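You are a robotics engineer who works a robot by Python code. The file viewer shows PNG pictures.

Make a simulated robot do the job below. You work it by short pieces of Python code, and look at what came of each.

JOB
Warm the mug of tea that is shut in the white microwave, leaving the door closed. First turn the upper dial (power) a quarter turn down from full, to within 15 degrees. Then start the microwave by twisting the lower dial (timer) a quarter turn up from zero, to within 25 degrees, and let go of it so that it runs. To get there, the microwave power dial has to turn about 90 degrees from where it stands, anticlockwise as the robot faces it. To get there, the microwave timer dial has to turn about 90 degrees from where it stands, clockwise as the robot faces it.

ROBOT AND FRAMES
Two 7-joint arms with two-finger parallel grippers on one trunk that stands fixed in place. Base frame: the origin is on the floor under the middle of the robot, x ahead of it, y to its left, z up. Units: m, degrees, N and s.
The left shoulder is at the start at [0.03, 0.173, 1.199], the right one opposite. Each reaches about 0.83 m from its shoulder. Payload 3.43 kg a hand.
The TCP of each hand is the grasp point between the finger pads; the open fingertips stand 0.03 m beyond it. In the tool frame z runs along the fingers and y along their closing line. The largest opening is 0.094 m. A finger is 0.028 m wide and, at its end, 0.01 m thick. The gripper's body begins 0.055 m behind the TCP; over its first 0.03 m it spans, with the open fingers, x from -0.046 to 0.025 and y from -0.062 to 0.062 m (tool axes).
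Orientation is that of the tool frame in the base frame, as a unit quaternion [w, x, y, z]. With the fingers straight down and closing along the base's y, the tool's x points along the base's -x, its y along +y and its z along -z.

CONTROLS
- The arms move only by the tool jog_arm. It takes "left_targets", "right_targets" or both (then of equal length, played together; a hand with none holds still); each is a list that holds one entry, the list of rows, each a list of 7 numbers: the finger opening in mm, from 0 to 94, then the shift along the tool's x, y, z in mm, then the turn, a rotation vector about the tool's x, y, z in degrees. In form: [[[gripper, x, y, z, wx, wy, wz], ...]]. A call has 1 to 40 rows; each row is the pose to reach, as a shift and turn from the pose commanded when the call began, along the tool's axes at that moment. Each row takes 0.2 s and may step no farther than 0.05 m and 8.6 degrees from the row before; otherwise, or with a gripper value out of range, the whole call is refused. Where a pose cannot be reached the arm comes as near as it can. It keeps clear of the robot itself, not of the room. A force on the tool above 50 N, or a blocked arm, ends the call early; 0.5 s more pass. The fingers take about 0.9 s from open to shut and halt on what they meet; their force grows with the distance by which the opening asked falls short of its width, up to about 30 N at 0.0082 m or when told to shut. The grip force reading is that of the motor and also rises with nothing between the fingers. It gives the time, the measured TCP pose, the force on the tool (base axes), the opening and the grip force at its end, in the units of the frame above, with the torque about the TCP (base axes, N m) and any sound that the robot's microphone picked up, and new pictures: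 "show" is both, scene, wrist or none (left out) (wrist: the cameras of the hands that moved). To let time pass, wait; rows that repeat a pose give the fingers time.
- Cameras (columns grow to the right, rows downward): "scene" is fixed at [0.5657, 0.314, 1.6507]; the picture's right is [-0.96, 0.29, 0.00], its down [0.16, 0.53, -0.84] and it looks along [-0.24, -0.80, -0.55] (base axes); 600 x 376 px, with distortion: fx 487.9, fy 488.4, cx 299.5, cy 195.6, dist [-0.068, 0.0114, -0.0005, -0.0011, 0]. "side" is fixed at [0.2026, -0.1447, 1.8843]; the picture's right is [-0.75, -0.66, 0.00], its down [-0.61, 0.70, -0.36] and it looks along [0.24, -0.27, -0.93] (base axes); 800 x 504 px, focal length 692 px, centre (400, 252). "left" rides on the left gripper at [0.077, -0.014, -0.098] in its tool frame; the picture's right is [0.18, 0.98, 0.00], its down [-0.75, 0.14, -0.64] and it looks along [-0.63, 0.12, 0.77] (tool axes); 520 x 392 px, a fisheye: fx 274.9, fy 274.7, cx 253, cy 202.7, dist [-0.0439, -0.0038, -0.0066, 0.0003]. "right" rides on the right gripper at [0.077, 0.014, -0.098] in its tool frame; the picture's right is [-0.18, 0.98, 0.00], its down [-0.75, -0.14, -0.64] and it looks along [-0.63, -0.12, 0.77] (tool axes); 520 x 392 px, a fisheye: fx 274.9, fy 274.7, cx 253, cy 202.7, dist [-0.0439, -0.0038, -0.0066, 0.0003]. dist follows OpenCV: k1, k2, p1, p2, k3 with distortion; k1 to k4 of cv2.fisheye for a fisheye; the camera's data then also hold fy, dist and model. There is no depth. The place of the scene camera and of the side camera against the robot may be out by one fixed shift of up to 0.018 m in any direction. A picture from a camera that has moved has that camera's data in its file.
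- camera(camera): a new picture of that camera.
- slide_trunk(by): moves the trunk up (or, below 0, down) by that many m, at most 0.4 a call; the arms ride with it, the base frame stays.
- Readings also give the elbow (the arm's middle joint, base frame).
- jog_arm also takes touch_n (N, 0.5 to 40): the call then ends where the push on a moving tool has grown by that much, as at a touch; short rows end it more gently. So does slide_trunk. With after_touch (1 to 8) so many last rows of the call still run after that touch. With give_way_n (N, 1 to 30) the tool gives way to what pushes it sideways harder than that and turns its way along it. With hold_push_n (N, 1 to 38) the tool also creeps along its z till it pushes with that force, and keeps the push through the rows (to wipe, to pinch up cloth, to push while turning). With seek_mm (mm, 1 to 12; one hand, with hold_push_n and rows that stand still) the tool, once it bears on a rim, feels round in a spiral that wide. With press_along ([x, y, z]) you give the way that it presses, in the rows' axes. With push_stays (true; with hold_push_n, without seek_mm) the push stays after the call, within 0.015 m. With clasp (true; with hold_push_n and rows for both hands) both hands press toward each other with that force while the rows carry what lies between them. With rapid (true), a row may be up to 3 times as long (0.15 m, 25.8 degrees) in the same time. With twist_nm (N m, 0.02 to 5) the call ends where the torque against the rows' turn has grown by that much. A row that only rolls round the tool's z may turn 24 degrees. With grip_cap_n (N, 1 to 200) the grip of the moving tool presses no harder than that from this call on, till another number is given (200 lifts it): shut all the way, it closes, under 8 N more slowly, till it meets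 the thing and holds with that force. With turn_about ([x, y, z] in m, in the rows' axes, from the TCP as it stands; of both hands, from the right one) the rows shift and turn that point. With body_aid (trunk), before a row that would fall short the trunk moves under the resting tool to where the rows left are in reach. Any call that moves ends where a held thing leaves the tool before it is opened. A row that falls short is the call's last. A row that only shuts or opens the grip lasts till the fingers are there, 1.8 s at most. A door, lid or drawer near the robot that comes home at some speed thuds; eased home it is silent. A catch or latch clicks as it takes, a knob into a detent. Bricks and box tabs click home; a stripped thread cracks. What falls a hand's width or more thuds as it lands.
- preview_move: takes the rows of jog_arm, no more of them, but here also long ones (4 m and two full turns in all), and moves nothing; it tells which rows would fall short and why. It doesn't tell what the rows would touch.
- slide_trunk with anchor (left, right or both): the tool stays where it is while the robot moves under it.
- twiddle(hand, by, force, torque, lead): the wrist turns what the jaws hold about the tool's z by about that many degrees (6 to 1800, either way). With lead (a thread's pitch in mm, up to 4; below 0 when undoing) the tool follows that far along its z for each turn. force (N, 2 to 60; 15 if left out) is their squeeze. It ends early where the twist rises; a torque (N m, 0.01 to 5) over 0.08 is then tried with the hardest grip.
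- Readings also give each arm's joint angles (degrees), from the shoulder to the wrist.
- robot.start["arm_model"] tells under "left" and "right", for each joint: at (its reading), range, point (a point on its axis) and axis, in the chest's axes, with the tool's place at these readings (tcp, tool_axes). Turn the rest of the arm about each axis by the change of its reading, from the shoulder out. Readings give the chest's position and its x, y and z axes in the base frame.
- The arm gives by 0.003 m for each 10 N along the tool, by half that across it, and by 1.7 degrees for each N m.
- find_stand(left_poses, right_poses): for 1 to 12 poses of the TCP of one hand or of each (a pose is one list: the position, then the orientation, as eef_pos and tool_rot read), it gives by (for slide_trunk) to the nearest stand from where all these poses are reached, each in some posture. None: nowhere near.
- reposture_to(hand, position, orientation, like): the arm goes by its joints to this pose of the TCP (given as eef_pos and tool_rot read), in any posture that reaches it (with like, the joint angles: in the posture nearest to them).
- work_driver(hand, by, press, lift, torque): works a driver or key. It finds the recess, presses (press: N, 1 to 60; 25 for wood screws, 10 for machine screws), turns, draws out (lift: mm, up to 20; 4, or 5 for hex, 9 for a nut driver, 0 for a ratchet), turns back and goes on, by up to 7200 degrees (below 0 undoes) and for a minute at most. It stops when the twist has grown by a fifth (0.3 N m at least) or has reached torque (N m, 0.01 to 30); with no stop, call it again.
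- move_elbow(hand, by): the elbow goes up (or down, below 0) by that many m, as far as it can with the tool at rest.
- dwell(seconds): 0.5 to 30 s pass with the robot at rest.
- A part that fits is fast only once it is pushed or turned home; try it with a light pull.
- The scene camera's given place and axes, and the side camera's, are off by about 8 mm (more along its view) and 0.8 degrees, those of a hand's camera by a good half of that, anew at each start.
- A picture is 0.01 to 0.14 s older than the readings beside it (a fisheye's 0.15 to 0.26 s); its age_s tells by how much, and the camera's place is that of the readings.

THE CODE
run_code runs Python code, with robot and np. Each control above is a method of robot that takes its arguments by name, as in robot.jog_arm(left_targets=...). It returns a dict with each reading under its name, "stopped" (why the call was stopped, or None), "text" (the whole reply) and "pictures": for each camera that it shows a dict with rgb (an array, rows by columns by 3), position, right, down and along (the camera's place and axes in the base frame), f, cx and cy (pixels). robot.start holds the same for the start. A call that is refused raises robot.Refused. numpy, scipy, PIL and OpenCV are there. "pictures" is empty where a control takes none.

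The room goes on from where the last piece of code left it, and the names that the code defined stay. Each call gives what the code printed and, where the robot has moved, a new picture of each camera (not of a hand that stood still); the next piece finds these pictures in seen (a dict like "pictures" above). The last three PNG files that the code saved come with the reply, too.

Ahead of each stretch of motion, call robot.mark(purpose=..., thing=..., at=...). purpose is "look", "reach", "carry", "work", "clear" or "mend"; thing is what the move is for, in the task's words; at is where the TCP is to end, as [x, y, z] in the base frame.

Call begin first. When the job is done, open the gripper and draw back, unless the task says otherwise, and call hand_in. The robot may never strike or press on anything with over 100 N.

Request:
begin()

```text
The code runs in /workdir/runs/start0.
time_s: 0.0
left_eef_pos: [0.3628, -0.0088, 1.2859]
left_tool_rot: [0.0, 0.0, 1.0, 0.0]
left_contact_force: [0.4, 0.1, -1.0]
left_torque: [0.02, -0.02, 0.01]
left_width: 0.094
left_finger_force: 0.0
left_joint angles: [-39.1, 19.6, 0.2, 92.8, -15.7, 81.0, 43.6]
left_elbow: [0.1412, 0.1883, 1.5039]
right_eef_pos: [0.2845, -0.3208, 1.2982]
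right_tool_rot: [0.0, 0.0, 1.0, -0.001]
right_contact_force: [0.9, 0.8, -0.4]
right_torque: [0.03, 0.02, 0.02]
right_width: 0.0941
right_finger_force: 0.0
right_joint angles: [5.5, -13.8, -1.8, 107.9, -20.4, 83.6, -5.4]
right_elbow: [-0.0132, -0.2794, 1.5038]
trunk travel left (down, up): [-0.316, 0.094]
chest position: [0.0004, 0.0001, 1.2006]
chest axes: [[1.0, 0.0, 0.0], [0.0, 1.0, 0.0], [0.0, 0.0, 1.0]]
at 0 s; pictures: scene, right, left, side
```

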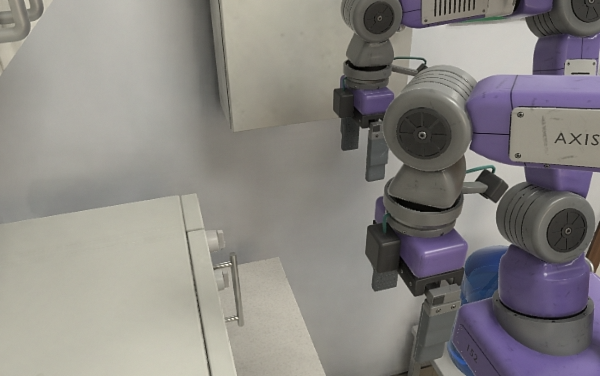

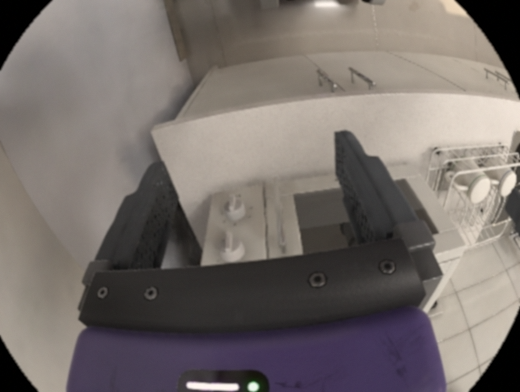

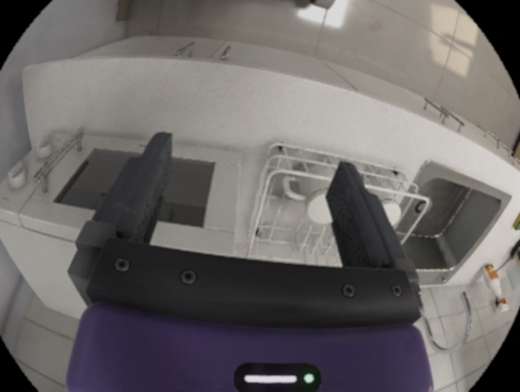

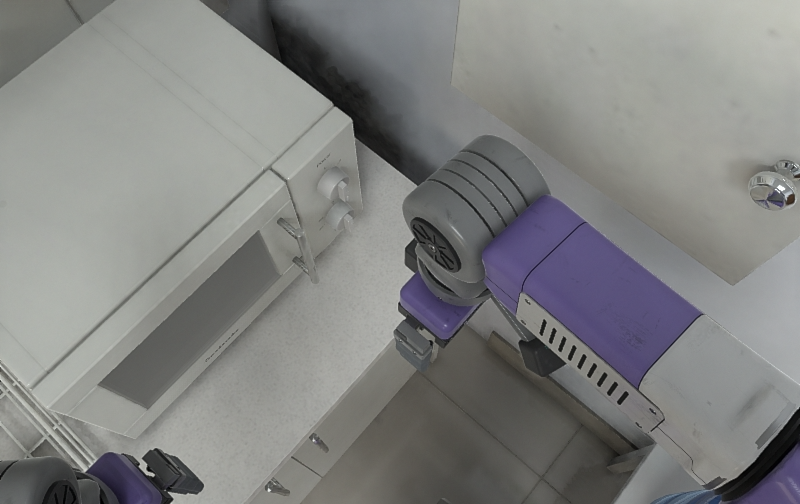

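```python
from PIL import Image
import cv2
S=robot.start
print(S.keys())
P=S['pictures']
for k,p in P.items():
    print(k,{a:b for a,b in p.items() if a!='rgb'})
print(S['arm_model'])
def crop(p,box,name,s=6):
    im=Image.fromarray(np.asarray(p['rgb']).astype(np.uint8)).crop(box)
    im=im.resize((im.width*s,im.height*s),Image.BICUBIC); im.save(name)
crop(P['side'],(260,130,400,290),'a.png',6)
crop(P['scene'],(160,190,280,340),'b.png',6)
crop(P['right'],(190,170,310,280),'c.png',8)
```

```text
dict_keys(['stopped', 'text', 'time_s', 'left_eef_pos', 'left_tool_rot', 'left_contact_force', 'left_torque', 'left_width', 'left_finger_force', 'left_joint angles', 'left_elbow', 'right_eef_pos', 'right_tool_rot', 'right_contact_force', 'right_torque', 'right_width', 'right_finger_force', 'right_joint angles', 'right_elbow', 'trunk travel left (down, up)', 'chest position', 'chest axes', 'pictures', 'arm_model'])
scene {'position': array([0.5657, 0.314 , 1.6507]), 'right': array([-0.9582,  0.2863,  0.    ]), 'down': array([ 0.157 ,  0.5256, -0.8361]), 'along': array([-0.2393, -0.8011, -0.5486]), 'f': 487.9, 'cx': 299.5, 'cy': 195.6, 'fy': 488.4, 'dist': array([-0.068 ,  0.0114, -0.0005, -0.0011,  0.    ]), 'model': 'radial', 'age_s': 0.111}
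right {'position': array([ 0.2067, -0.3057,  1.3969]), 'right': array([ 0.1844,  0.9829, -0.001 ]), 'down': array([ 0.7542, -0.1408,  0.6414]), 'along': array([ 0.6302, -0.119 , -0.7672]), 'f': 274.9, 'cx': 253.0, 'cy': 202.7, 'fy': 274.7, 'dist': array([-0.0439, -0.0038, -0.0066,  0.0003]), 'model': 'fisheye', 'age_s': 0.183}
left {'position': array([ 0.2865, -0.0236,  1.3849]), 'right': array([-1.840e-01,  9.829e-01, -3.000e-04]), 'down': array([0.7539, 0.1413, 0.6416]), 'along': array([ 0.6306,  0.1178, -0.7671]), 'f': 274.9, 'cx': 253.0, 'cy': 202.7, 'fy': 274.7, 'dist': array([-0.0439, -0.0038, -0.0066,  0.0003]), 'model': 'fisheye', 'age_s': 0.178}
side {'position': array([ 0.2026, -0.1447,  1.8843]), 'right': array([-0.7525, -0.6586,  0.    ]), 'down': array([-0.6137,  0.7012, -0.363 ]), 'along': array([ 0.2391, -0.2731, -0.9318]), 'f': 692.4, 'cx': 400.0, 'cy': 252.0, 'age_s': 0.092}
{'left': {'at': [-39.07, 19.58, 0.21, 92.75, -15.66, 81.0, 43.56], 'range': [[-129.0, 129.0], [-84.0, 118.0], [-147.0, 147.0], [2.0, 147.0], [-164.0, 164.0], [-115.0, 115.0], [-172.0, 172.0]], 'point': [[0.03, 0.1192, -0.1485], [0.03, 0.1734, 0.0], [0.0552, 0.1855, 0.0926], [0.1398, 0.1897, 0.3048], [0.2184, 0.1281, 0.3237], [0.3633, -0.0096, 0.2921], [0.3633, -0.0096, 0.2221]], 'axis': [[0.0, 0.3429, 0.9394], [0.6303, 0.7293, -0.2662], [-0.2602, -0.1246, -0.9575], [0.6329, 0.7269, -0.2666], [-0.7159, 0.6806, 0.1562], [0.689, 0.7247, 0.0], [-0.0003, 0.0002, 1.0]], 'slides': [False, False, False, False, False, False, False], 'tcp': [0.3633, -0.0097, 0.0871], 'tool_axes': [[-1.0, -0.0001, -0.0003], [-0.0001, 1.0, -0.0002], [0.0003, -0.0002, -1.0]]}, 'right': {'at': [5.52, -13.76, -1.82, 107.94, -20.44, 83.59, -5.38], 'range': [[-129.0, 129.0], [-84.0, 118.0], [-147.0, 147.0], [2.0, 147.0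], [-164.0, 164.0], [-115.0, 115.0], [-172.0, 172.0]], 'point': [[0.03, -0.1192, -0.1485], [0.03, -0.1734, 0.0], [0.0071, -0.2036, 0.089], [-0.0121, -0.281, 0.3031], [0.0846, -0.3025, 0.3255], [0.2848, -0.3214, 0.3029], [0.2848, -0.3214, 0.2329]], 'axis': [[0.0, 0.3429, -0.9394], [0.0962, 0.935, 0.3413], [-0.2367, -0.3116, 0.9203], [0.1268, 0.9292, 0.3472], [0.9894, -0.0933, -0.1117], [0.0939, 0.9956, 0.0001], [0.0, 0.0002, -1.0]], 'slides': [False, False, False, False, False, False, False], 'tcp': [0.2848, -0.3214, 0.0979], 'tool_axes': [[-1.0, 0.0001, 0.0], [0.0001, 1.0, 0.0001], [0.0, 0.0002, -1.0]]}}
at 0 s; pictures: a.png, b.png, c.png
```

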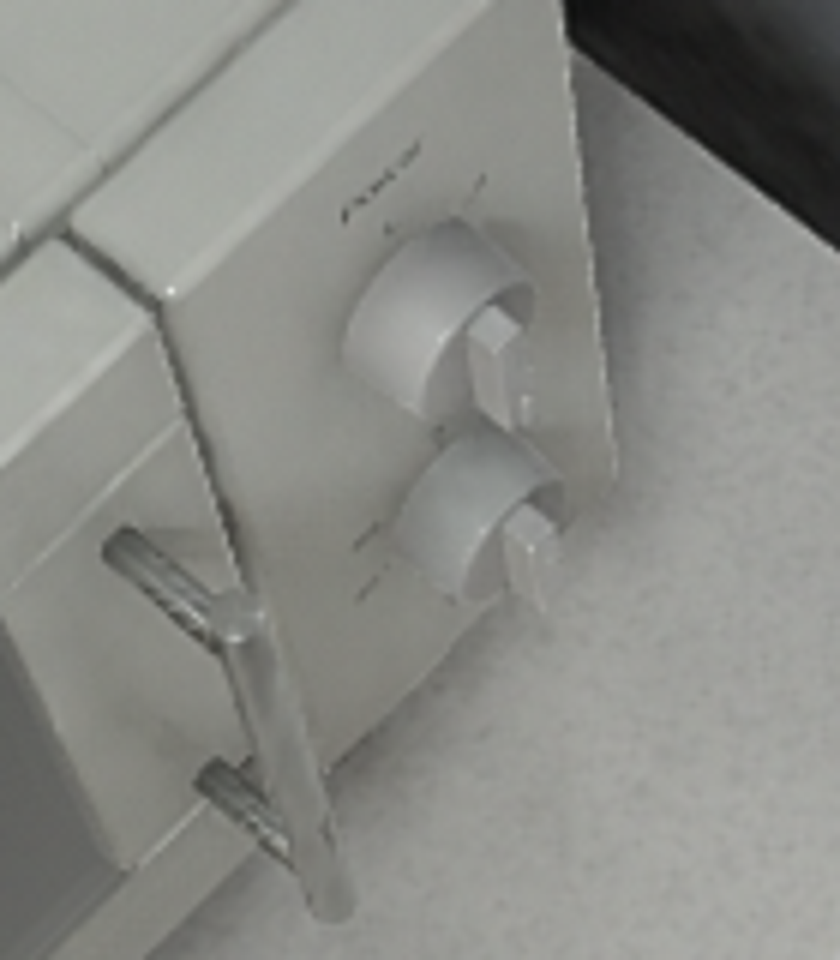

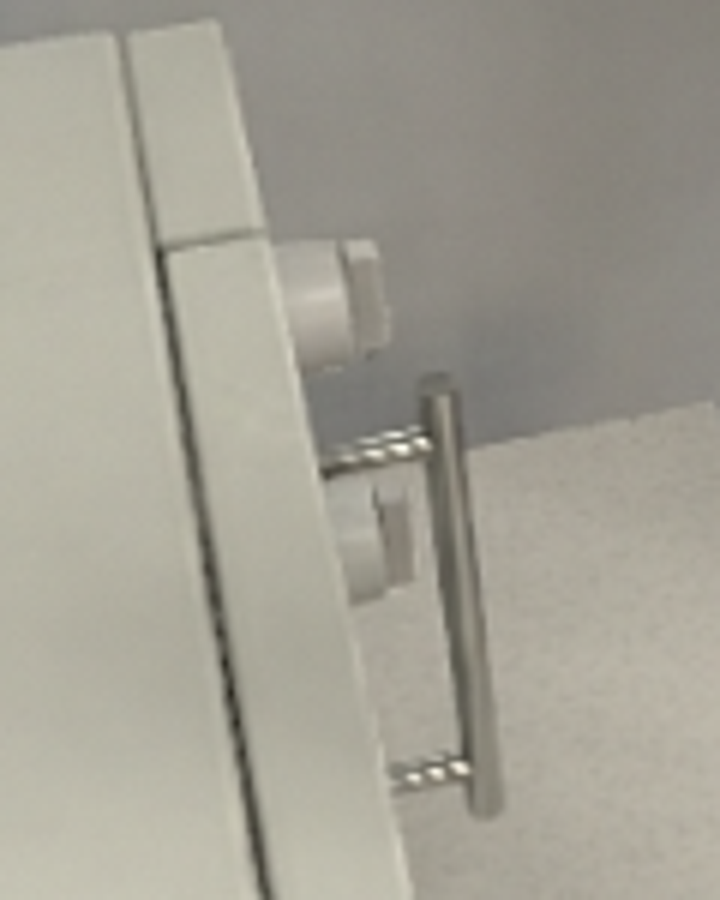

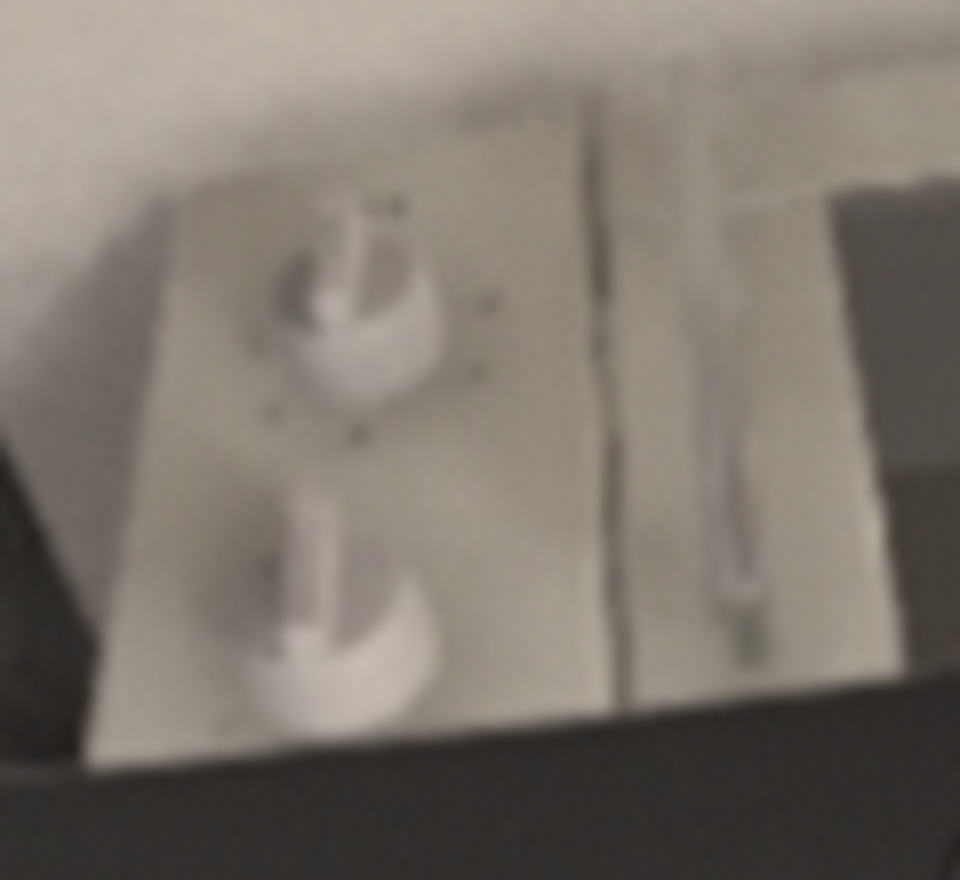

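```python
def ray(p,uv):
    uv=np.array(uv,float).reshape(1,1,2)
    K=np.array([[p['f'],0,p['cx']],[0,p.get('fy',p['f']),p['cy']],[0,0,1]])
    if p.get('model')=='fisheye': n=cv2.fisheye.undistortPoints(uv,K,np.array(p['dist']))[0,0]
    elif 'dist' in p: n=cv2.undistortPoints(uv,K,np.array(p['dist']))[0,0]
    else: n=(uv[0,0]-K[:2,2])/p['f']
    d=np.array(p['right'])*n[0]+np.array(p['down'])*n[1]+np.array(p['along'])
    return np.array(p['position']),d/np.linalg.norm(d)
def proj(p,X):
    X=np.atleast_2d(X)-np.array(p['position'])
    Xc=X@np.array([p['right'],p['down'],p['along']]).T
    K=np.array([[p['f'],0,p['cx']],[0,p.get('fy',p['f']),p['cy']],[0,0,1]])
    if p.get('model')=='fisheye': u=cv2.fisheye.projectPoints(Xc.reshape(-1,1,3),np.zeros(3),np.zeros(3),K,np.array(p['dist']))[0]
    else: u=cv2.projectPoints(Xc.reshape(-1,1,3),np.zeros(3),np.zeros(3),K,np.array(p.get('dist',np.zeros(5))))[0]
    return u.reshape(-1,2)
def tri(obs):
    A=np.zeros((3,3));b=np.zeros(3);rs=[ray(p,uv) for p,uv in obs]
    for o,d in rs:
        M=np.eye(3)-np.outer(d,d);A+=M;b+=M@o
    X=np.linalg.solve(A,b)
    return X,[np.round(np.linalg.norm(np.cross(X-o,d))*1000,1) for o,d in rs]
sd=lambda u,v:(P['side'],(260+u/6-.5,130+v/6-.5))
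sc=lambda u,v:(P['scene'],(160+u/6-.5,190+v/6-.5))
rt=lambda u,v:(P['right'],(190+u/8-.5,170+v/8-.5))
F={'ub':[sd(495,328),sc(362,250),rt(303,640)],'lb':[sd(532,522),sc(395,492),rt(328,307)],
'ht':[sd(237,613),sc(436,382),rt(740,590)],'hb':[sd(332,910),sc(487,808),rt(688,70)],
'gap':[sd(160,300),sc(265,233)],'cor':[(P['side'],(353,121)),sc(218,22)],
'ubb':[sd(522,430),sc(388,345),rt(315,490)],'lbb':[sd(550,612),sc(412,582),rt(345,195)]}
np.set_printoptions(precision=4,suppress=True)
for k,o in F.items():
    print(k,*tri(o),'| fixed',*tri(o[:2]))
def onz(p,uv,z):
    o,d=ray(p,uv);return o+d*(z-o[2])/d[2]
z=tri(F['gap'])[0][2]
for uv in [(353,121),(287,179),(48,407)]: print(onz(P['side'],uv,z))
for uv in [(196,194),(204,229),(236,375)]: print(onz(P['scene'],uv,z))
crop(P['side'],(0,60,480,504),'a.png',3)
crop(P['left'],(0,100,260,300),'b.png',4)
crop(P['right'],(0,0,520,392),'c.png',2)
```

```text
ub [ 0.5077 -0.3931  1.1249] [np.float64(5.8), np.float64(6.5), np.float64(10.1)] | fixed [ 0.5065 -0.3857  1.1259] [np.float64(2.7), np.float64(2.7)]
lb [ 0.5071 -0.3938  1.0284] [np.float64(5.8), np.float64(7.5), np.float64(10.9)] | fixed [ 0.5053 -0.3858  1.0303] [np.float64(3.2), np.float64(3.2)]
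ht [ 0.4991 -0.3112  1.1351] [np.float64(6.1), np.float64(5.2), np.float64(8.7)] | fixed [ 0.4975 -0.3035  1.1389] [np.float64(2.1), np.float64(2.1)]
hb [ 0.4983 -0.3085  0.9695] [np.float64(6.7), np.float64(6.9), np.float64(12.1)] | fixed [ 0.4952 -0.3002  0.9733] [np.float64(1.7), np.float64(1.7)]
gap [ 0.5367 -0.3312  1.1784] [np.float64(3.1), np.float64(3.1)] | fixed [ 0.5367 -0.3312  1.1784] [np.float64(3.1), np.float64(3.1)]
cor [ 0.535  -0.4404  1.1764] [np.float64(0.9), np.float64(0.9)] | fixed [ 0.535  -0.4404  1.1764] [np.float64(0.9), np.float64(0.9)]
ubb [ 0.5029 -0.3915  1.0887] [np.float64(6.1), np.float64(6.3), np.float64(11.0)] | fixed [ 0.5014 -0.384   1.0894] [np.float64(1.9), np.float64(1.9)]
lbb [ 0.5042 -0.3912  0.9907] [np.float64(6.3), np.float64(6.6), np.float64(11.9)] | fixed [ 0.5019 -0.3836  0.9918] [np.float64(1.5), np.float64(1.5)]
[ 0.5349 -0.44    1.1784]
[ 0.5396 -0.3339  1.1784]
[0.54   0.0077 1.1784]
[ 0.5345 -0.4333  1.1784]
[ 0.5341 -0.3261  1.1784]
[ 0.5354 -0.0398  1.1784]
at 0 s; pictures: a.png, b.png, c.png
```

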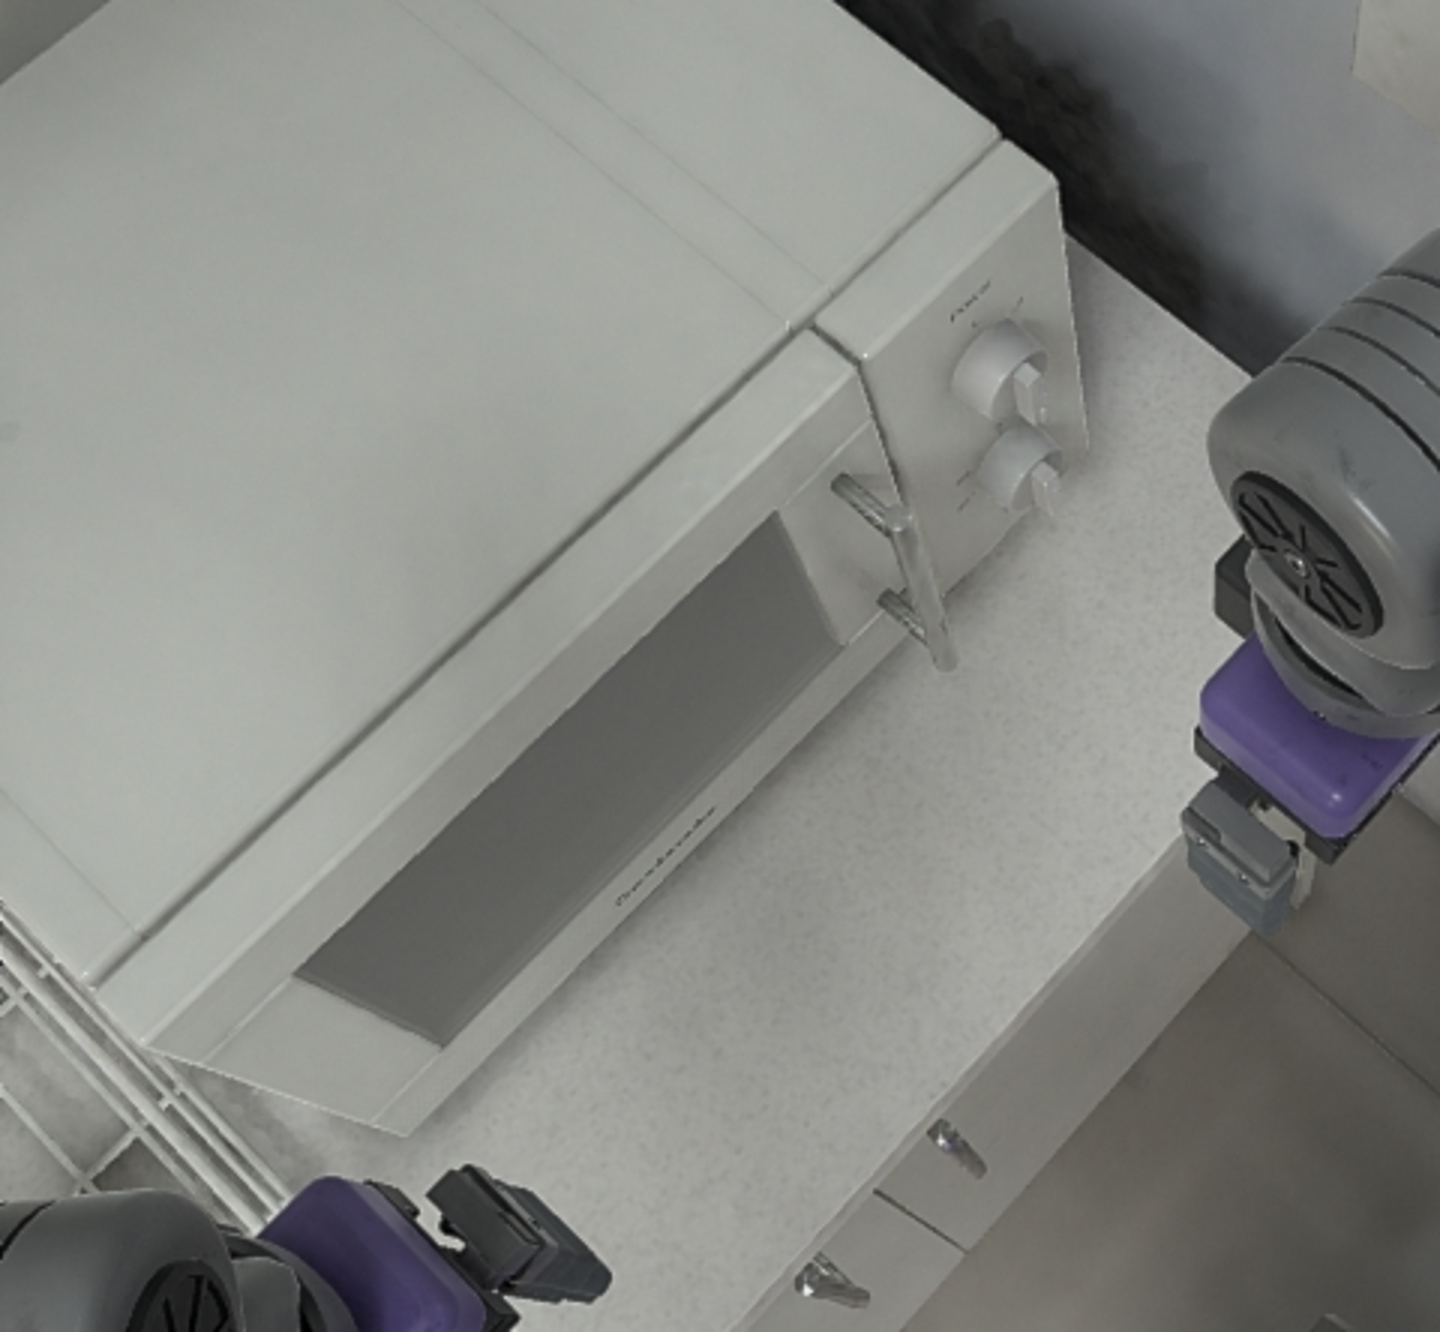

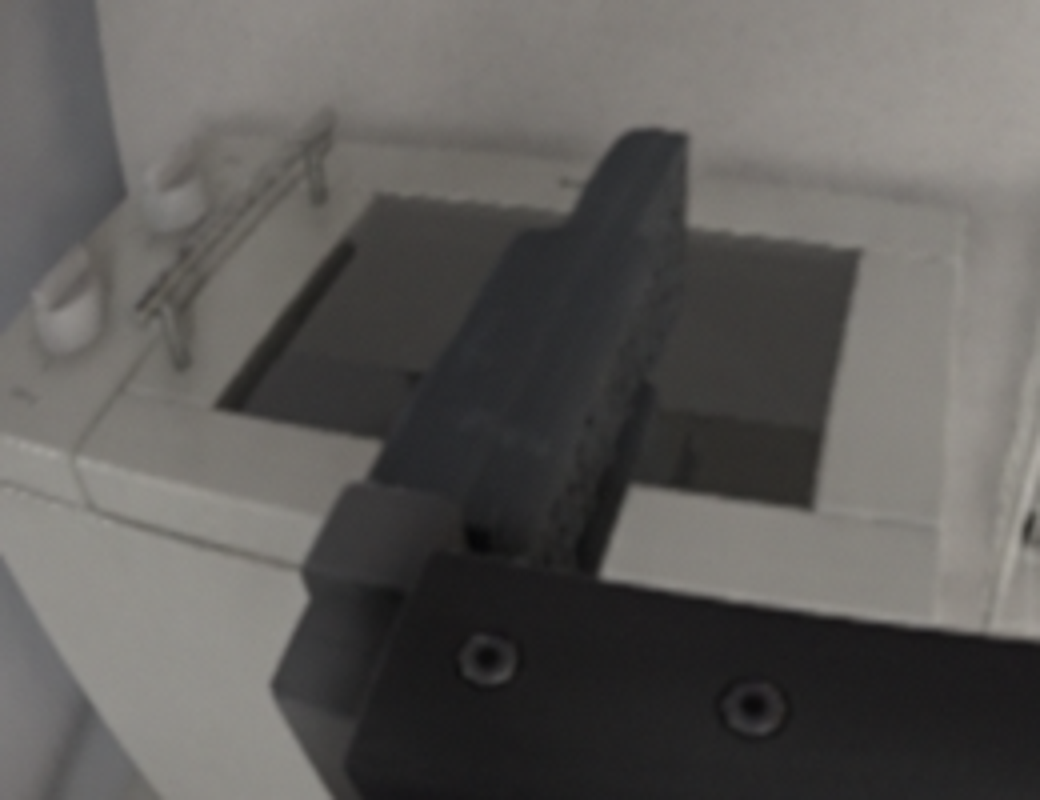

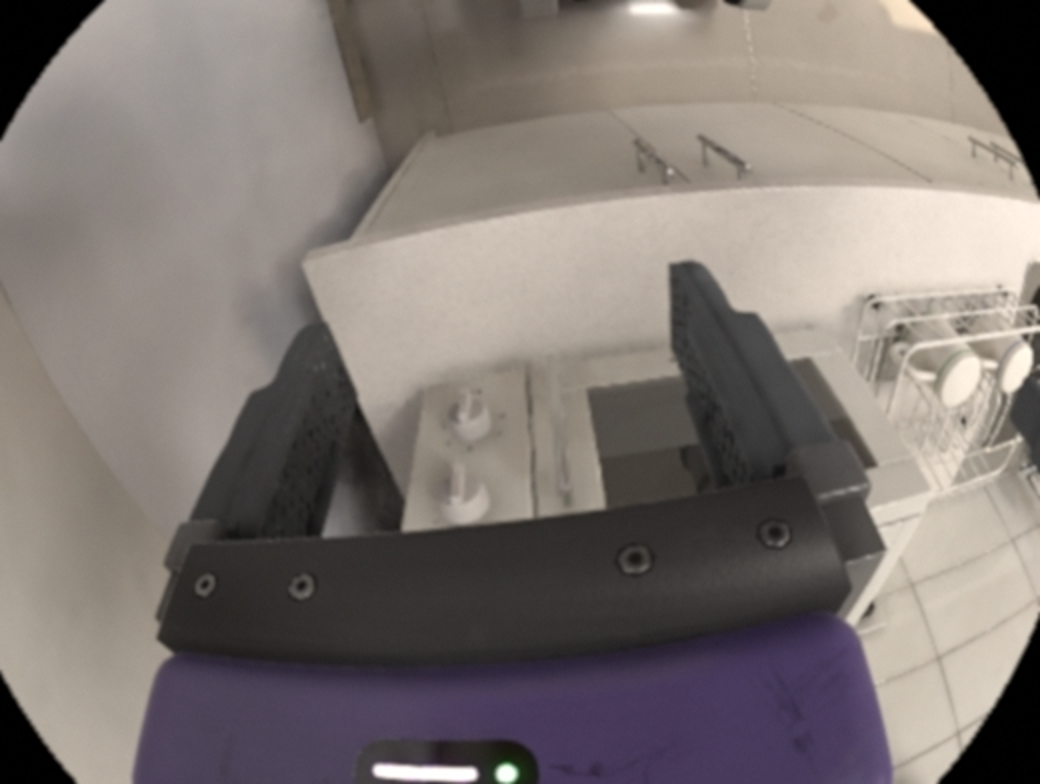

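```python
from scipy.spatial.transform import Rotation as R, Slerp
from scipy.optimize import least_squares
print('cab corner',tri([(P['scene'],(233,131)),(P['side'],(452,85))]))
print('counter corner',tri([(P['scene'],(279,257)),(P['right'],(152,131))]))
print('mw bottom',tri([(P['side'],(135,438)),(P['left'],(241,54))]))
for uv in [(357,139),(417,185),(393,339),(243,503)]: print('counter',onz(P['side'],uv,0.92))
AM=S['arm_model']['right']
def fk(q,chest=np.array([0.0004,0.0001,1.2006])):
    T=np.eye(4);pts=[]
    for i in range(7):
        a=np.array(AM['axis'][i]);a=a/np.linalg.norm(a);p=np.array(AM['point'][i])
        pts.append(T[:3,:3]@p+T[:3,3]+chest)
        Ri=R.from_rotvec(a*np.radians(q[i]-AM['at'][i])).as_matrix()
        Ti=np.eye(4);Ti[:3,:3]=Ri;Ti[:3,3]=p-Ri@p;T=T@Ti
    return T[:3,:3]@np.array(AM['tcp'])+T[:3,3]+chest,T[:3,:3]@np.array(AM['tool_axes']).T,np.array(pts)
def Rq(q): return R.from_quat([q[1],q[2],q[3],q[0]])
def qR(r): q=r.as_quat();return [float(q[3]),float(q[0]),float(q[1]),float(q[2])]
R0=R.from_matrix(np.array([[0,0,-1],[0,1,0],[1,0,0]]).T)
def ori(roll): return R0*R.from_euler('z',roll,degrees=True)
p0=np.array(S['right_eef_pos']);r0=Rq(S['right_tool_rot'])
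def row(pc,rc,p,r,g): return [float(g)]+list(map(float,rc.inv().apply(np.array(p)-pc)*1000))+list(map(float,(rc.inv()*r).as_rotvec(degrees=True)))
for roll in [0,90,135,175,-90,-135]:
    try:
        o=robot.preview_move(right_targets=[[row(p0,r0,[0.43,-0.39,1.107],ori(roll),65)]])
        print(roll,o['text'])
    except Exception as e: print(roll,e)
print(o.keys())
crop(P['scene'],(0,0,600,376),'a.png',2)
crop(P['side'],(0,0,800,504),'b.png',2)
```

```text
cab corner (array([ 0.4489, -0.5115,  1.2539]), [np.float64(0.6), np.float64(0.6)])
counter corner (array([ 0.3705, -0.5332,  0.9203]), [np.float64(10.7), np.float64(10.7)])
mw bottom (array([ 0.2945, -0.055 ,  1.533 ]), [np.float64(45.2), np.float64(45.2)])
counter [ 0.6292 -0.5278  0.92  ]
counter [ 0.5037 -0.5288  0.92  ]
counter [ 0.3699 -0.3206  0.92  ]
counter [ 0.3724 -0.0264  0.92  ]
0 every row is in reach
90 every row is in reach
135 every row is in reach
175 every row is in reach
-90 right hand would fall short: row 1 (row 1: joint 4 at its end (1 is at the shoulder); short by 0.107 m and 52.0 degrees; another posture of the arm reaches the last pose; with body_aid the robot looks for a place from which the rows are in reach)
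-135 right hand would fall short: row 1 (row 1: joint 4 at its end (1 is at the shoulder); short by 0.12 m and 72.0 degrees; another posture of the arm reaches the last pose; with body_aid the robot looks for a place from which the rows are in reach)
dict_keys(['stopped', 'text', 'right hand would fall short', 'pictures'])
at 0 s; pictures: scene, side, a.png, b.png
```

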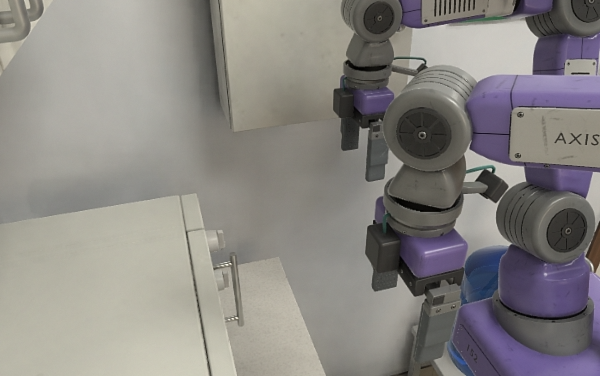

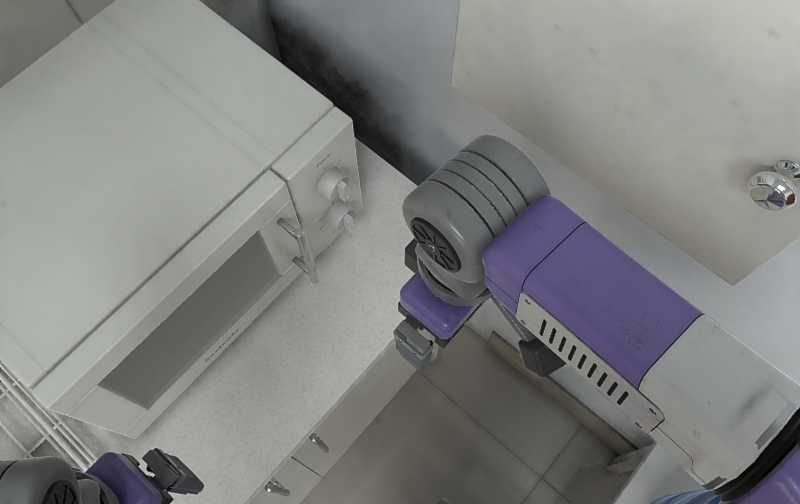

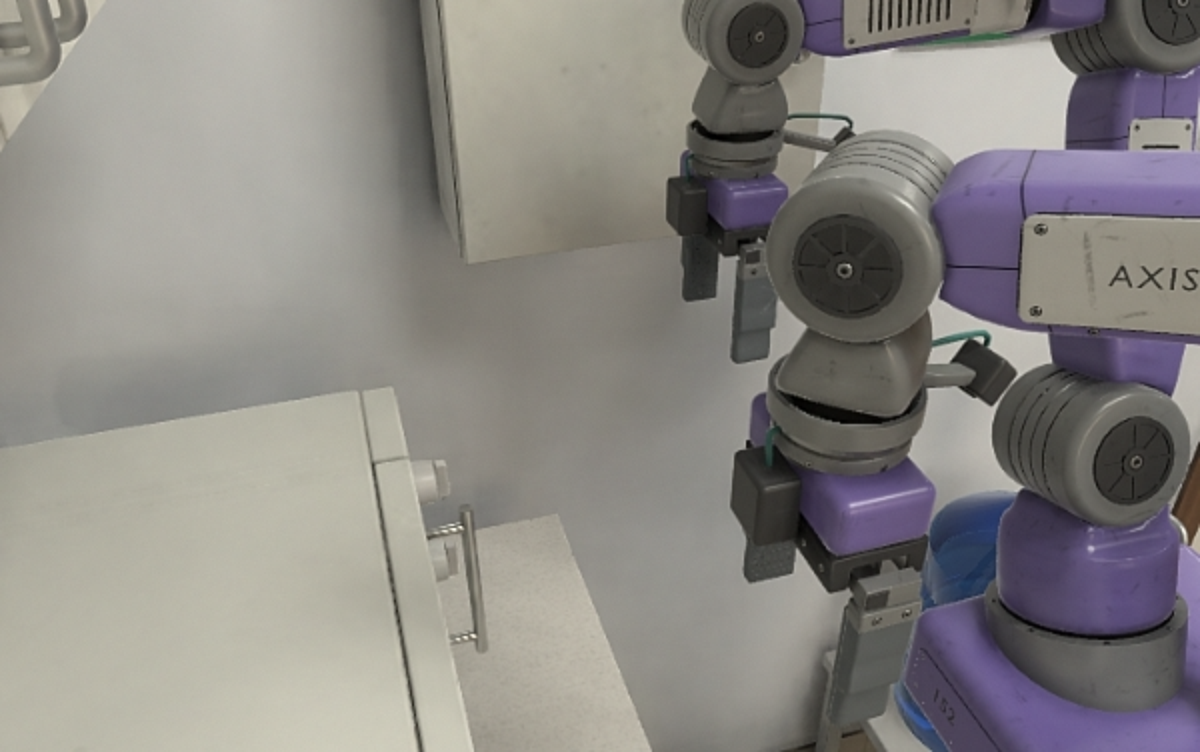

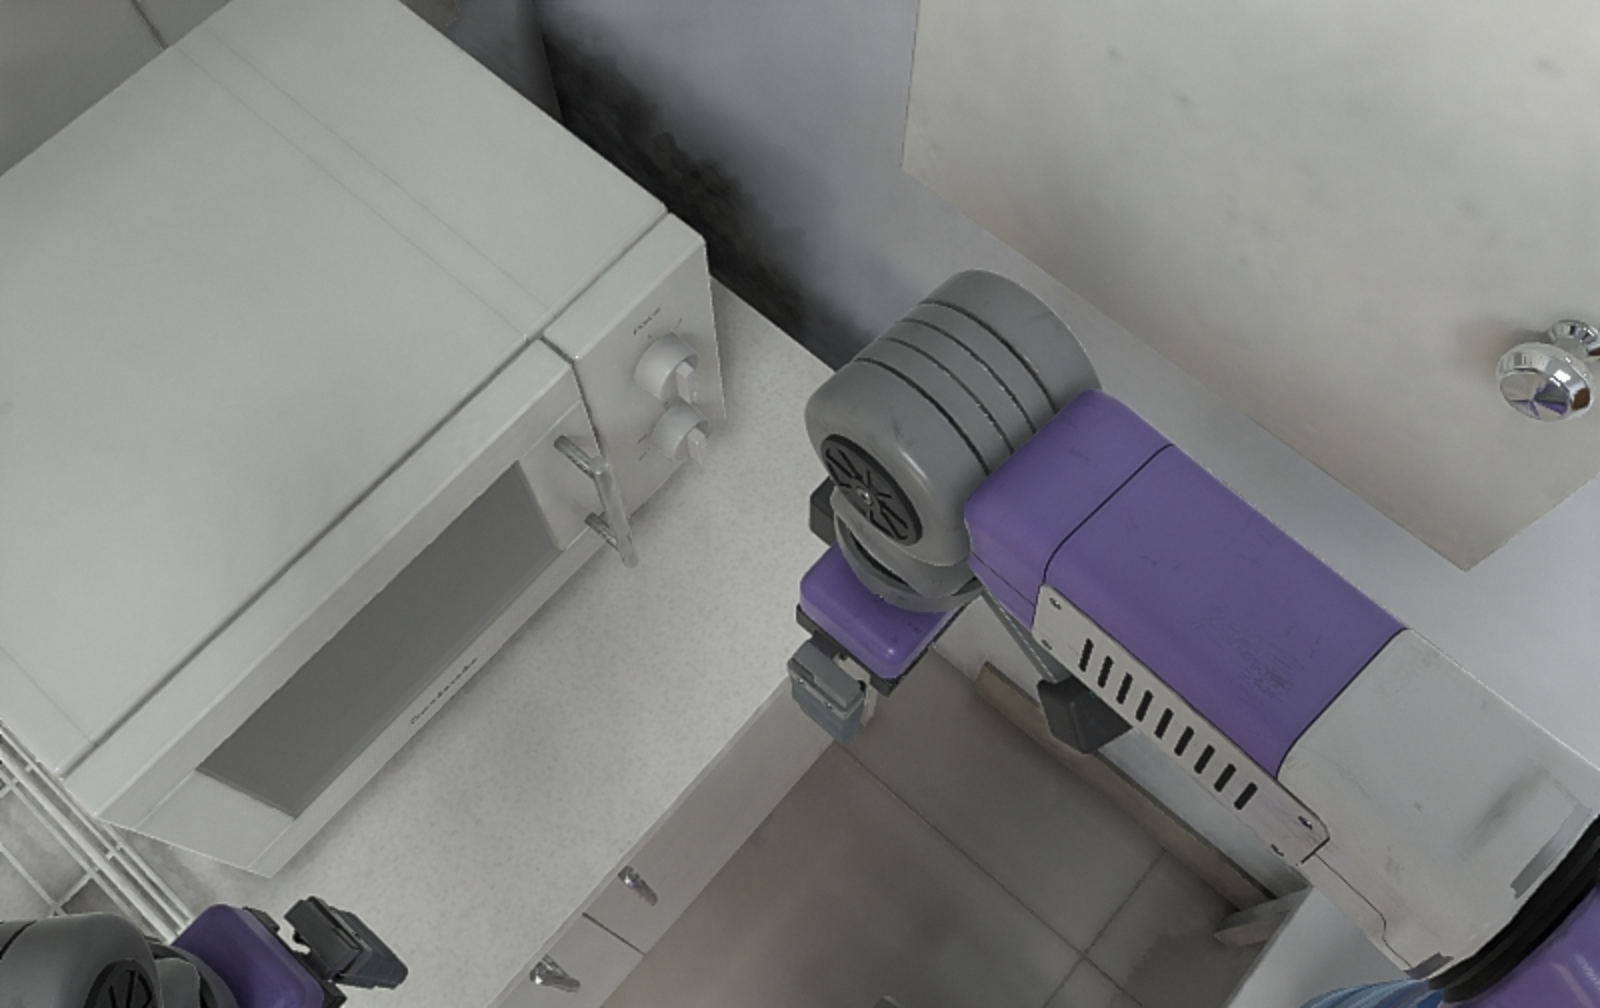

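```python
def ony(p,uv,y):
    o,d=ray(p,uv);return o+d*(y-o[1])/d[1]
print('cab rear corner',ony(P['side'],(734,285),-0.5115),onz(P['side'],(734,285),1.254),'knob base',ony(P['side'],(787,170),-0.5115),'knob',tri([(P['side'],(773,190)),(P['scene'],(401,28))]))
q0=np.array(S['right_joint angles']);RG=np.array(AM['range'])
def err(q,p,r):
    pp,RR,_=fk(q);return np.r_[p-pp,(r*R.from_matrix(RR).inv()).as_rotvec()*0.3]
def step(q,p,r):
    q=q.copy()
    for _ in range(8):
        e=err(q,p,r)
        J=np.array([(e-err(q+np.eye(7)[i]*.01,p,r))/np.radians(.01) for i in range(7)]).T
        q=np.clip(q+np.degrees(J.T@np.linalg.solve(J@J.T+1e-4*np.eye(6),e)),RG[:,0],RG[:,1])
    return q
def sim(q,pa,ra,pb,rb,n=20,pr=5):
    sl=Slerp([0,1],R.concatenate([ra,rb]))
    for i in range(1,n+1):
        t=i/n;q=step(q,pa+(pb-pa)*t,sl(t))
        if i%pr==0: print('  ',np.round(q),fk(q)[2][3],fk(q)[2][5])
    return q
pU=np.array([0.44,-0.39,1.107])
for roll in [135,179]:
    print(roll)
    q=sim(q0,p0,r0,pU,ori(roll))
    q=sim(q,pU,ori(roll),pU+[.06,0,0],ori(roll-90),pr=20)
    q=sim(q,pU+[.06,0,0],ori(roll-90),pU+[.06,0,-.097],ori(roll-90),pr=20)
for ey in [-0.25,-0.3,-0.34,-0.38,-0.42]:
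    s=least_squares(lambda q:np.r_[err(q,pU,ori(179)),fk(q)[2][3][1]-ey],np.array([-30,20,-10,120,10,-60,120.]),bounds=(RG[:,0],RG[:,1]))
    print(ey,np.round(s.x),round(s.cost,7),fk(s.x)[2][3])
```

```text
cab rear corner [ 0.1018 -0.5115  1.2597] [ 0.1009 -0.5149  1.254 ] knob base [ 0.1475 -0.5115  1.4342] knob (array([ 0.1412, -0.49  ,  1.4284]), [np.float64(6.5), np.float64(6.5)])
135
   [ 11. -10. -17. 111.   7.  67.  -8.] [ 0.0056 -0.2899  1.5023] [ 0.2695 -0.4139  1.4331]
   [ 15.  -2. -32. 119.  47.  57. -24.] [ 0.0449 -0.3061  1.4962] [ 0.238  -0.4606  1.3271]
   [ 23.  14. -34. 129.  93.  68. -44.] [ 0.1205 -0.3339  1.4677] [ 0.2186 -0.4487  1.2089]
   [ 28.  32. -24. 133. 133.  88. -44.] [ 0.2001 -0.3614  1.4032] [ 0.235 -0.39   1.107]
   [  10.   41.  -39.  124.  143.   88. -123.] [ 0.255  -0.3076  1.3923] [ 0.295 -0.39   1.107]
   [  18.   58.  -34.  115.  148.   97. -126.] [ 0.2997 -0.323   1.302 ] [ 0.295 -0.39   1.01 ]
179
   [ 14.  -4. -18. 104.  12.  77.  -4.] [ 0.0398 -0.2974  1.5002] [ 0.2928 -0.4397  1.4258]
   [ 24.   8. -28. 111.  50.  76.  -7.] [ 0.0908 -0.3242  1.4813] [ 0.2592 -0.4994  1.306 ]
   [ 32.  19. -27. 123.  88.  79.  -8.] [ 0.1378 -0.3559  1.4462] [ 0.226  -0.4746  1.1856]
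   [ 34.  31. -17. 133. 132.  85.  -3.] [ 0.1869 -0.3735  1.4023] [ 0.235 -0.39   1.107]
   [ 16.  38. -31. 124. 141.  85. -83.] [ 0.2392 -0.3279  1.3948] [ 0.295 -0.39   1.107]
   [ 23.  55. -27. 115. 144.  94. -86.] [ 0.2853 -0.344   1.3059] [ 0.295 -0.39   1.01 ]
-0.25 [  7.  36. -37. 142. -31. -94. 172.] 0.0036817 [ 0.2381 -0.301   1.4146]
-0.3 [ 18.  34. -29. 139. -37. -92. 172.] 0.0015826 [ 0.2196 -0.333   1.4102]
-0.34 [ 28.  32. -20. 137. -42. -88. 172.] 0.0005443 [ 0.1989 -0.359   1.4063]
-0.38 [ 41.  30.  -8. 134. -48. -82. 172.] 5.18e-05 [ 0.1723 -0.3857  1.4005]
-0.42 [ 62.  31.  15. 133. -52. -74. 167.] 0.0 [ 0.1302 -0.42    1.3861]
at 0 s; pictures: none, as the robot has not moved
```

```python
pU=np.array([0.44,-0.393,1.107])
for roll,ey in [(-78,-0.32),(-78,-0.30)]:
    s=least_squares(lambda q:np.r_[err(q,pU,ori(roll)),fk(q)[2][3][1]-ey],np.array([15,30,-30,130,-40,-85,-70.]),bounds=(RG[:,0],RG[:,1]))
    print(roll,ey,np.round(s.x),round(s.cost,7))
    if ey==-0.32: qA=s.x
    for t in np.linspace(0,1,11):
        p,RR,pts=fk(q0+(s.x-q0)*t);print('  tcp',p,'tip',p+RR@[0,0,.03],'cam',p+RR@[.077,.014,-.098],'el',pts[3],'wr',pts[5])
    q=sim(s.x,pU,ori(roll),pU+[.06,0,0],ori(roll),pr=20)
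    q=sim(q,pU+[.06,0,0],ori(roll),pU+[.06,0,0],ori(roll-90),pr=20)
    q=sim(q,pU+[.06,0,0],ori(roll-90),pU+[.01,0,-.097],ori(roll-90),pr=20)
    q=sim(q,pU+[.01,0,-.097],ori(roll-90),pU+[.06,0,-.097],ori(roll-90),pr=20)
```

```text
-78 -0.32 [ 12.  39. -43. 133. -43. -96. -68.] 0.0
  tcp [ 0.2853 -0.3211  1.2989] tip [ 0.2853 -0.3211  1.2689] cam [ 0.2081 -0.3072  1.3968] el [-0.0119 -0.2809  1.5037] wr [ 0.285  -0.3212  1.5039]
  tcp [ 0.3411 -0.3441  1.2558] tip [ 0.3458 -0.3453  1.2262] cam [ 0.2489 -0.3332  1.3401] el [ 0.0171 -0.2866  1.5042] wr [ 0.3091 -0.3355  1.4581]
  tcp [ 0.3883 -0.3664  1.2163] tip [ 0.3974 -0.369   1.1879] cam [ 0.2839 -0.3598  1.2855] el [ 0.046  -0.2921  1.5021] wr [ 0.3258 -0.3483  1.4107]
  tcp [ 0.4263 -0.3862  1.1815] tip [ 0.4397 -0.3901  1.1549] cam [ 0.3129 -0.3858  1.235 ] el [ 0.0743 -0.2971  1.4972] wr [ 0.3349 -0.3594  1.363 ]
  tcp [ 0.4551 -0.402   1.152 ] tip [ 0.4724 -0.4068  1.1279] cam [ 0.3359 -0.4098  1.1901] el [ 0.102  -0.3018  1.4897] wr [ 0.3369 -0.3689  1.3161]
  tcp [ 0.4747 -0.4125  1.1284] tip [ 0.4956 -0.4178  1.1075] cam [ 0.3528 -0.4305  1.1519] el [ 0.1288 -0.3061  1.4797] wr [ 0.3322 -0.3767  1.2713]
  tcp [ 0.4851 -0.4175  1.111 ] tip [ 0.5091 -0.4226  1.0937] cam [ 0.3636 -0.4468  1.1213] el [ 0.1545 -0.3099  1.4674] wr [ 0.3214 -0.3829  1.2295]
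  tcp [ 0.4865 -0.417   1.1002] tip [ 0.513  -0.4213  1.0868] cam [ 0.3681 -0.4582  1.0986] el [ 0.1788 -0.3133  1.4528] wr [ 0.3054 -0.3875  1.1916]
  tcp [ 0.4791 -0.4119  1.0959] tip [ 0.5075 -0.415   1.0868] cam [ 0.366  -0.4647  1.0838] el [ 0.2017 -0.3161  1.4362] wr [ 0.285  -0.3907  1.1582]
  tcp [ 0.4634 -0.4034  1.0983] tip [ 0.493  -0.405   1.0936] cam [ 0.3573 -0.4668  1.0769] el [ 0.2229 -0.3183  1.4177] wr [ 0.2612 -0.3925  1.1299]
  tcp [ 0.44  -0.393  1.107] tip [ 0.47  -0.393  1.107] cam [ 0.342  -0.4654  1.0773] el [ 0.2424 -0.32    1.3975] wr [ 0.235 -0.393  1.107]
   [  9.  41. -40. 124. -37. -88. -65.] [ 0.2569 -0.306   1.3912] [ 0.295 -0.393  1.107]
   [  -7.   56.  -62.  124.  -26.  -99. -138.] [ 0.3092 -0.2284  1.3569] [ 0.295 -0.393  1.107]
   [   6.   70.  -54.  122.  -22. -114. -144.] [ 0.3355 -0.2631  1.2644] [ 0.245 -0.393  1.01 ]
   [   4.   69.  -52.  115.  -19. -105. -142.] [ 0.3372 -0.2519  1.2709] [ 0.295 -0.393  1.01 ]
-78 -0.3 [   7.   43.  -50.  133.  -40. -100.  -64.] 0.0
  tcp [ 0.2853 -0.3211  1.2989] tip [ 0.2853 -0.3211  1.2689] cam [ 0.2081 -0.3072  1.3968] el [-0.0119 -0.2809  1.5037] wr [ 0.285  -0.3212  1.5039]
  tcp [ 0.3429 -0.3435  1.2534] tip [ 0.3476 -0.3446  1.2238] cam [ 0.2507 -0.3325  1.3377] el [ 0.0192 -0.2874  1.504 ] wr [ 0.3109 -0.3362  1.4558]
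  tcp [ 0.3911 -0.3654  1.2115] tip [ 0.4003 -0.3678  1.183 ] cam [ 0.2867 -0.358   1.2806] el [ 0.0502 -0.2929  1.5015] wr [ 0.3287 -0.3489  1.4061]
  tcp [ 0.4295 -0.3853  1.1745] tip [ 0.4429 -0.389   1.1479] cam [ 0.316  -0.3829  1.2277] el [ 0.0807 -0.2974  1.4961] wr [ 0.3383 -0.3596  1.3563]
  tcp [ 0.4581 -0.4016  1.1434] tip [ 0.4753 -0.4064  1.1194] cam [ 0.3385 -0.4063  1.1808] el [ 0.1105 -0.3008  1.4879] wr [ 0.3402 -0.3684  1.3078]
  tcp [ 0.477  -0.4131  1.1191] tip [ 0.4977 -0.4186  1.0982] cam [ 0.3544 -0.427   1.1415] el [ 0.1392 -0.3032  1.4772] wr [ 0.335  -0.3755  1.2622]
  tcp [ 0.4865 -0.4192  1.1021] tip [ 0.5103 -0.4247  1.0847] cam [ 0.3638 -0.4439  1.1108] el [ 0.1668 -0.3046  1.464 ] wr [ 0.3234 -0.3812  1.2203]
  tcp [ 0.487  -0.4196  1.0924] tip [ 0.5135 -0.4245  1.0791] cam [ 0.3672 -0.4564  1.0891] el [ 0.1929 -0.3049  1.4486] wr [ 0.3064 -0.3857  1.1833]
  tcp [ 0.4791 -0.4148  1.0902] tip [ 0.5074 -0.4185  1.0812] cam [ 0.3645 -0.464   1.0765] el [ 0.2173 -0.3043  1.4311] wr [ 0.2853 -0.389   1.1518]
  tcp [ 0.4632 -0.4055  1.0952] tip [ 0.4928 -0.4076  1.0906] cam [ 0.3561 -0.4668  1.0728] el [ 0.24   -0.3026  1.4117] wr [ 0.261  -0.3914  1.1263]
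  tcp [ 0.44  -0.393  1.107] tip [ 0.47  -0.393  1.107] cam [ 0.342  -0.4654  1.0773] el [ 0.2607 -0.3     1.3907] wr [ 0.235 -0.393  1.107]
   [  4.  45. -47. 124. -34. -91. -61.] [ 0.272  -0.2855  1.3857] [ 0.295 -0.393  1.107]
   [ -11.   64.  -69.  124.  -20. -102. -129.] [ 0.3261 -0.1973  1.3317] [ 0.295 -0.393  1.107]
   [   3.   75.  -59.  122.  -16. -115. -137.] [ 0.3449 -0.2382  1.2462] [ 0.245 -0.393  1.01 ]
   [   1.   74.  -57.  115.  -14. -106. -136.] [ 0.3453 -0.2285  1.2553] [ 0.295 -0.393  1.01 ]
at 0 s; pictures: none, as the robot has not moved
```

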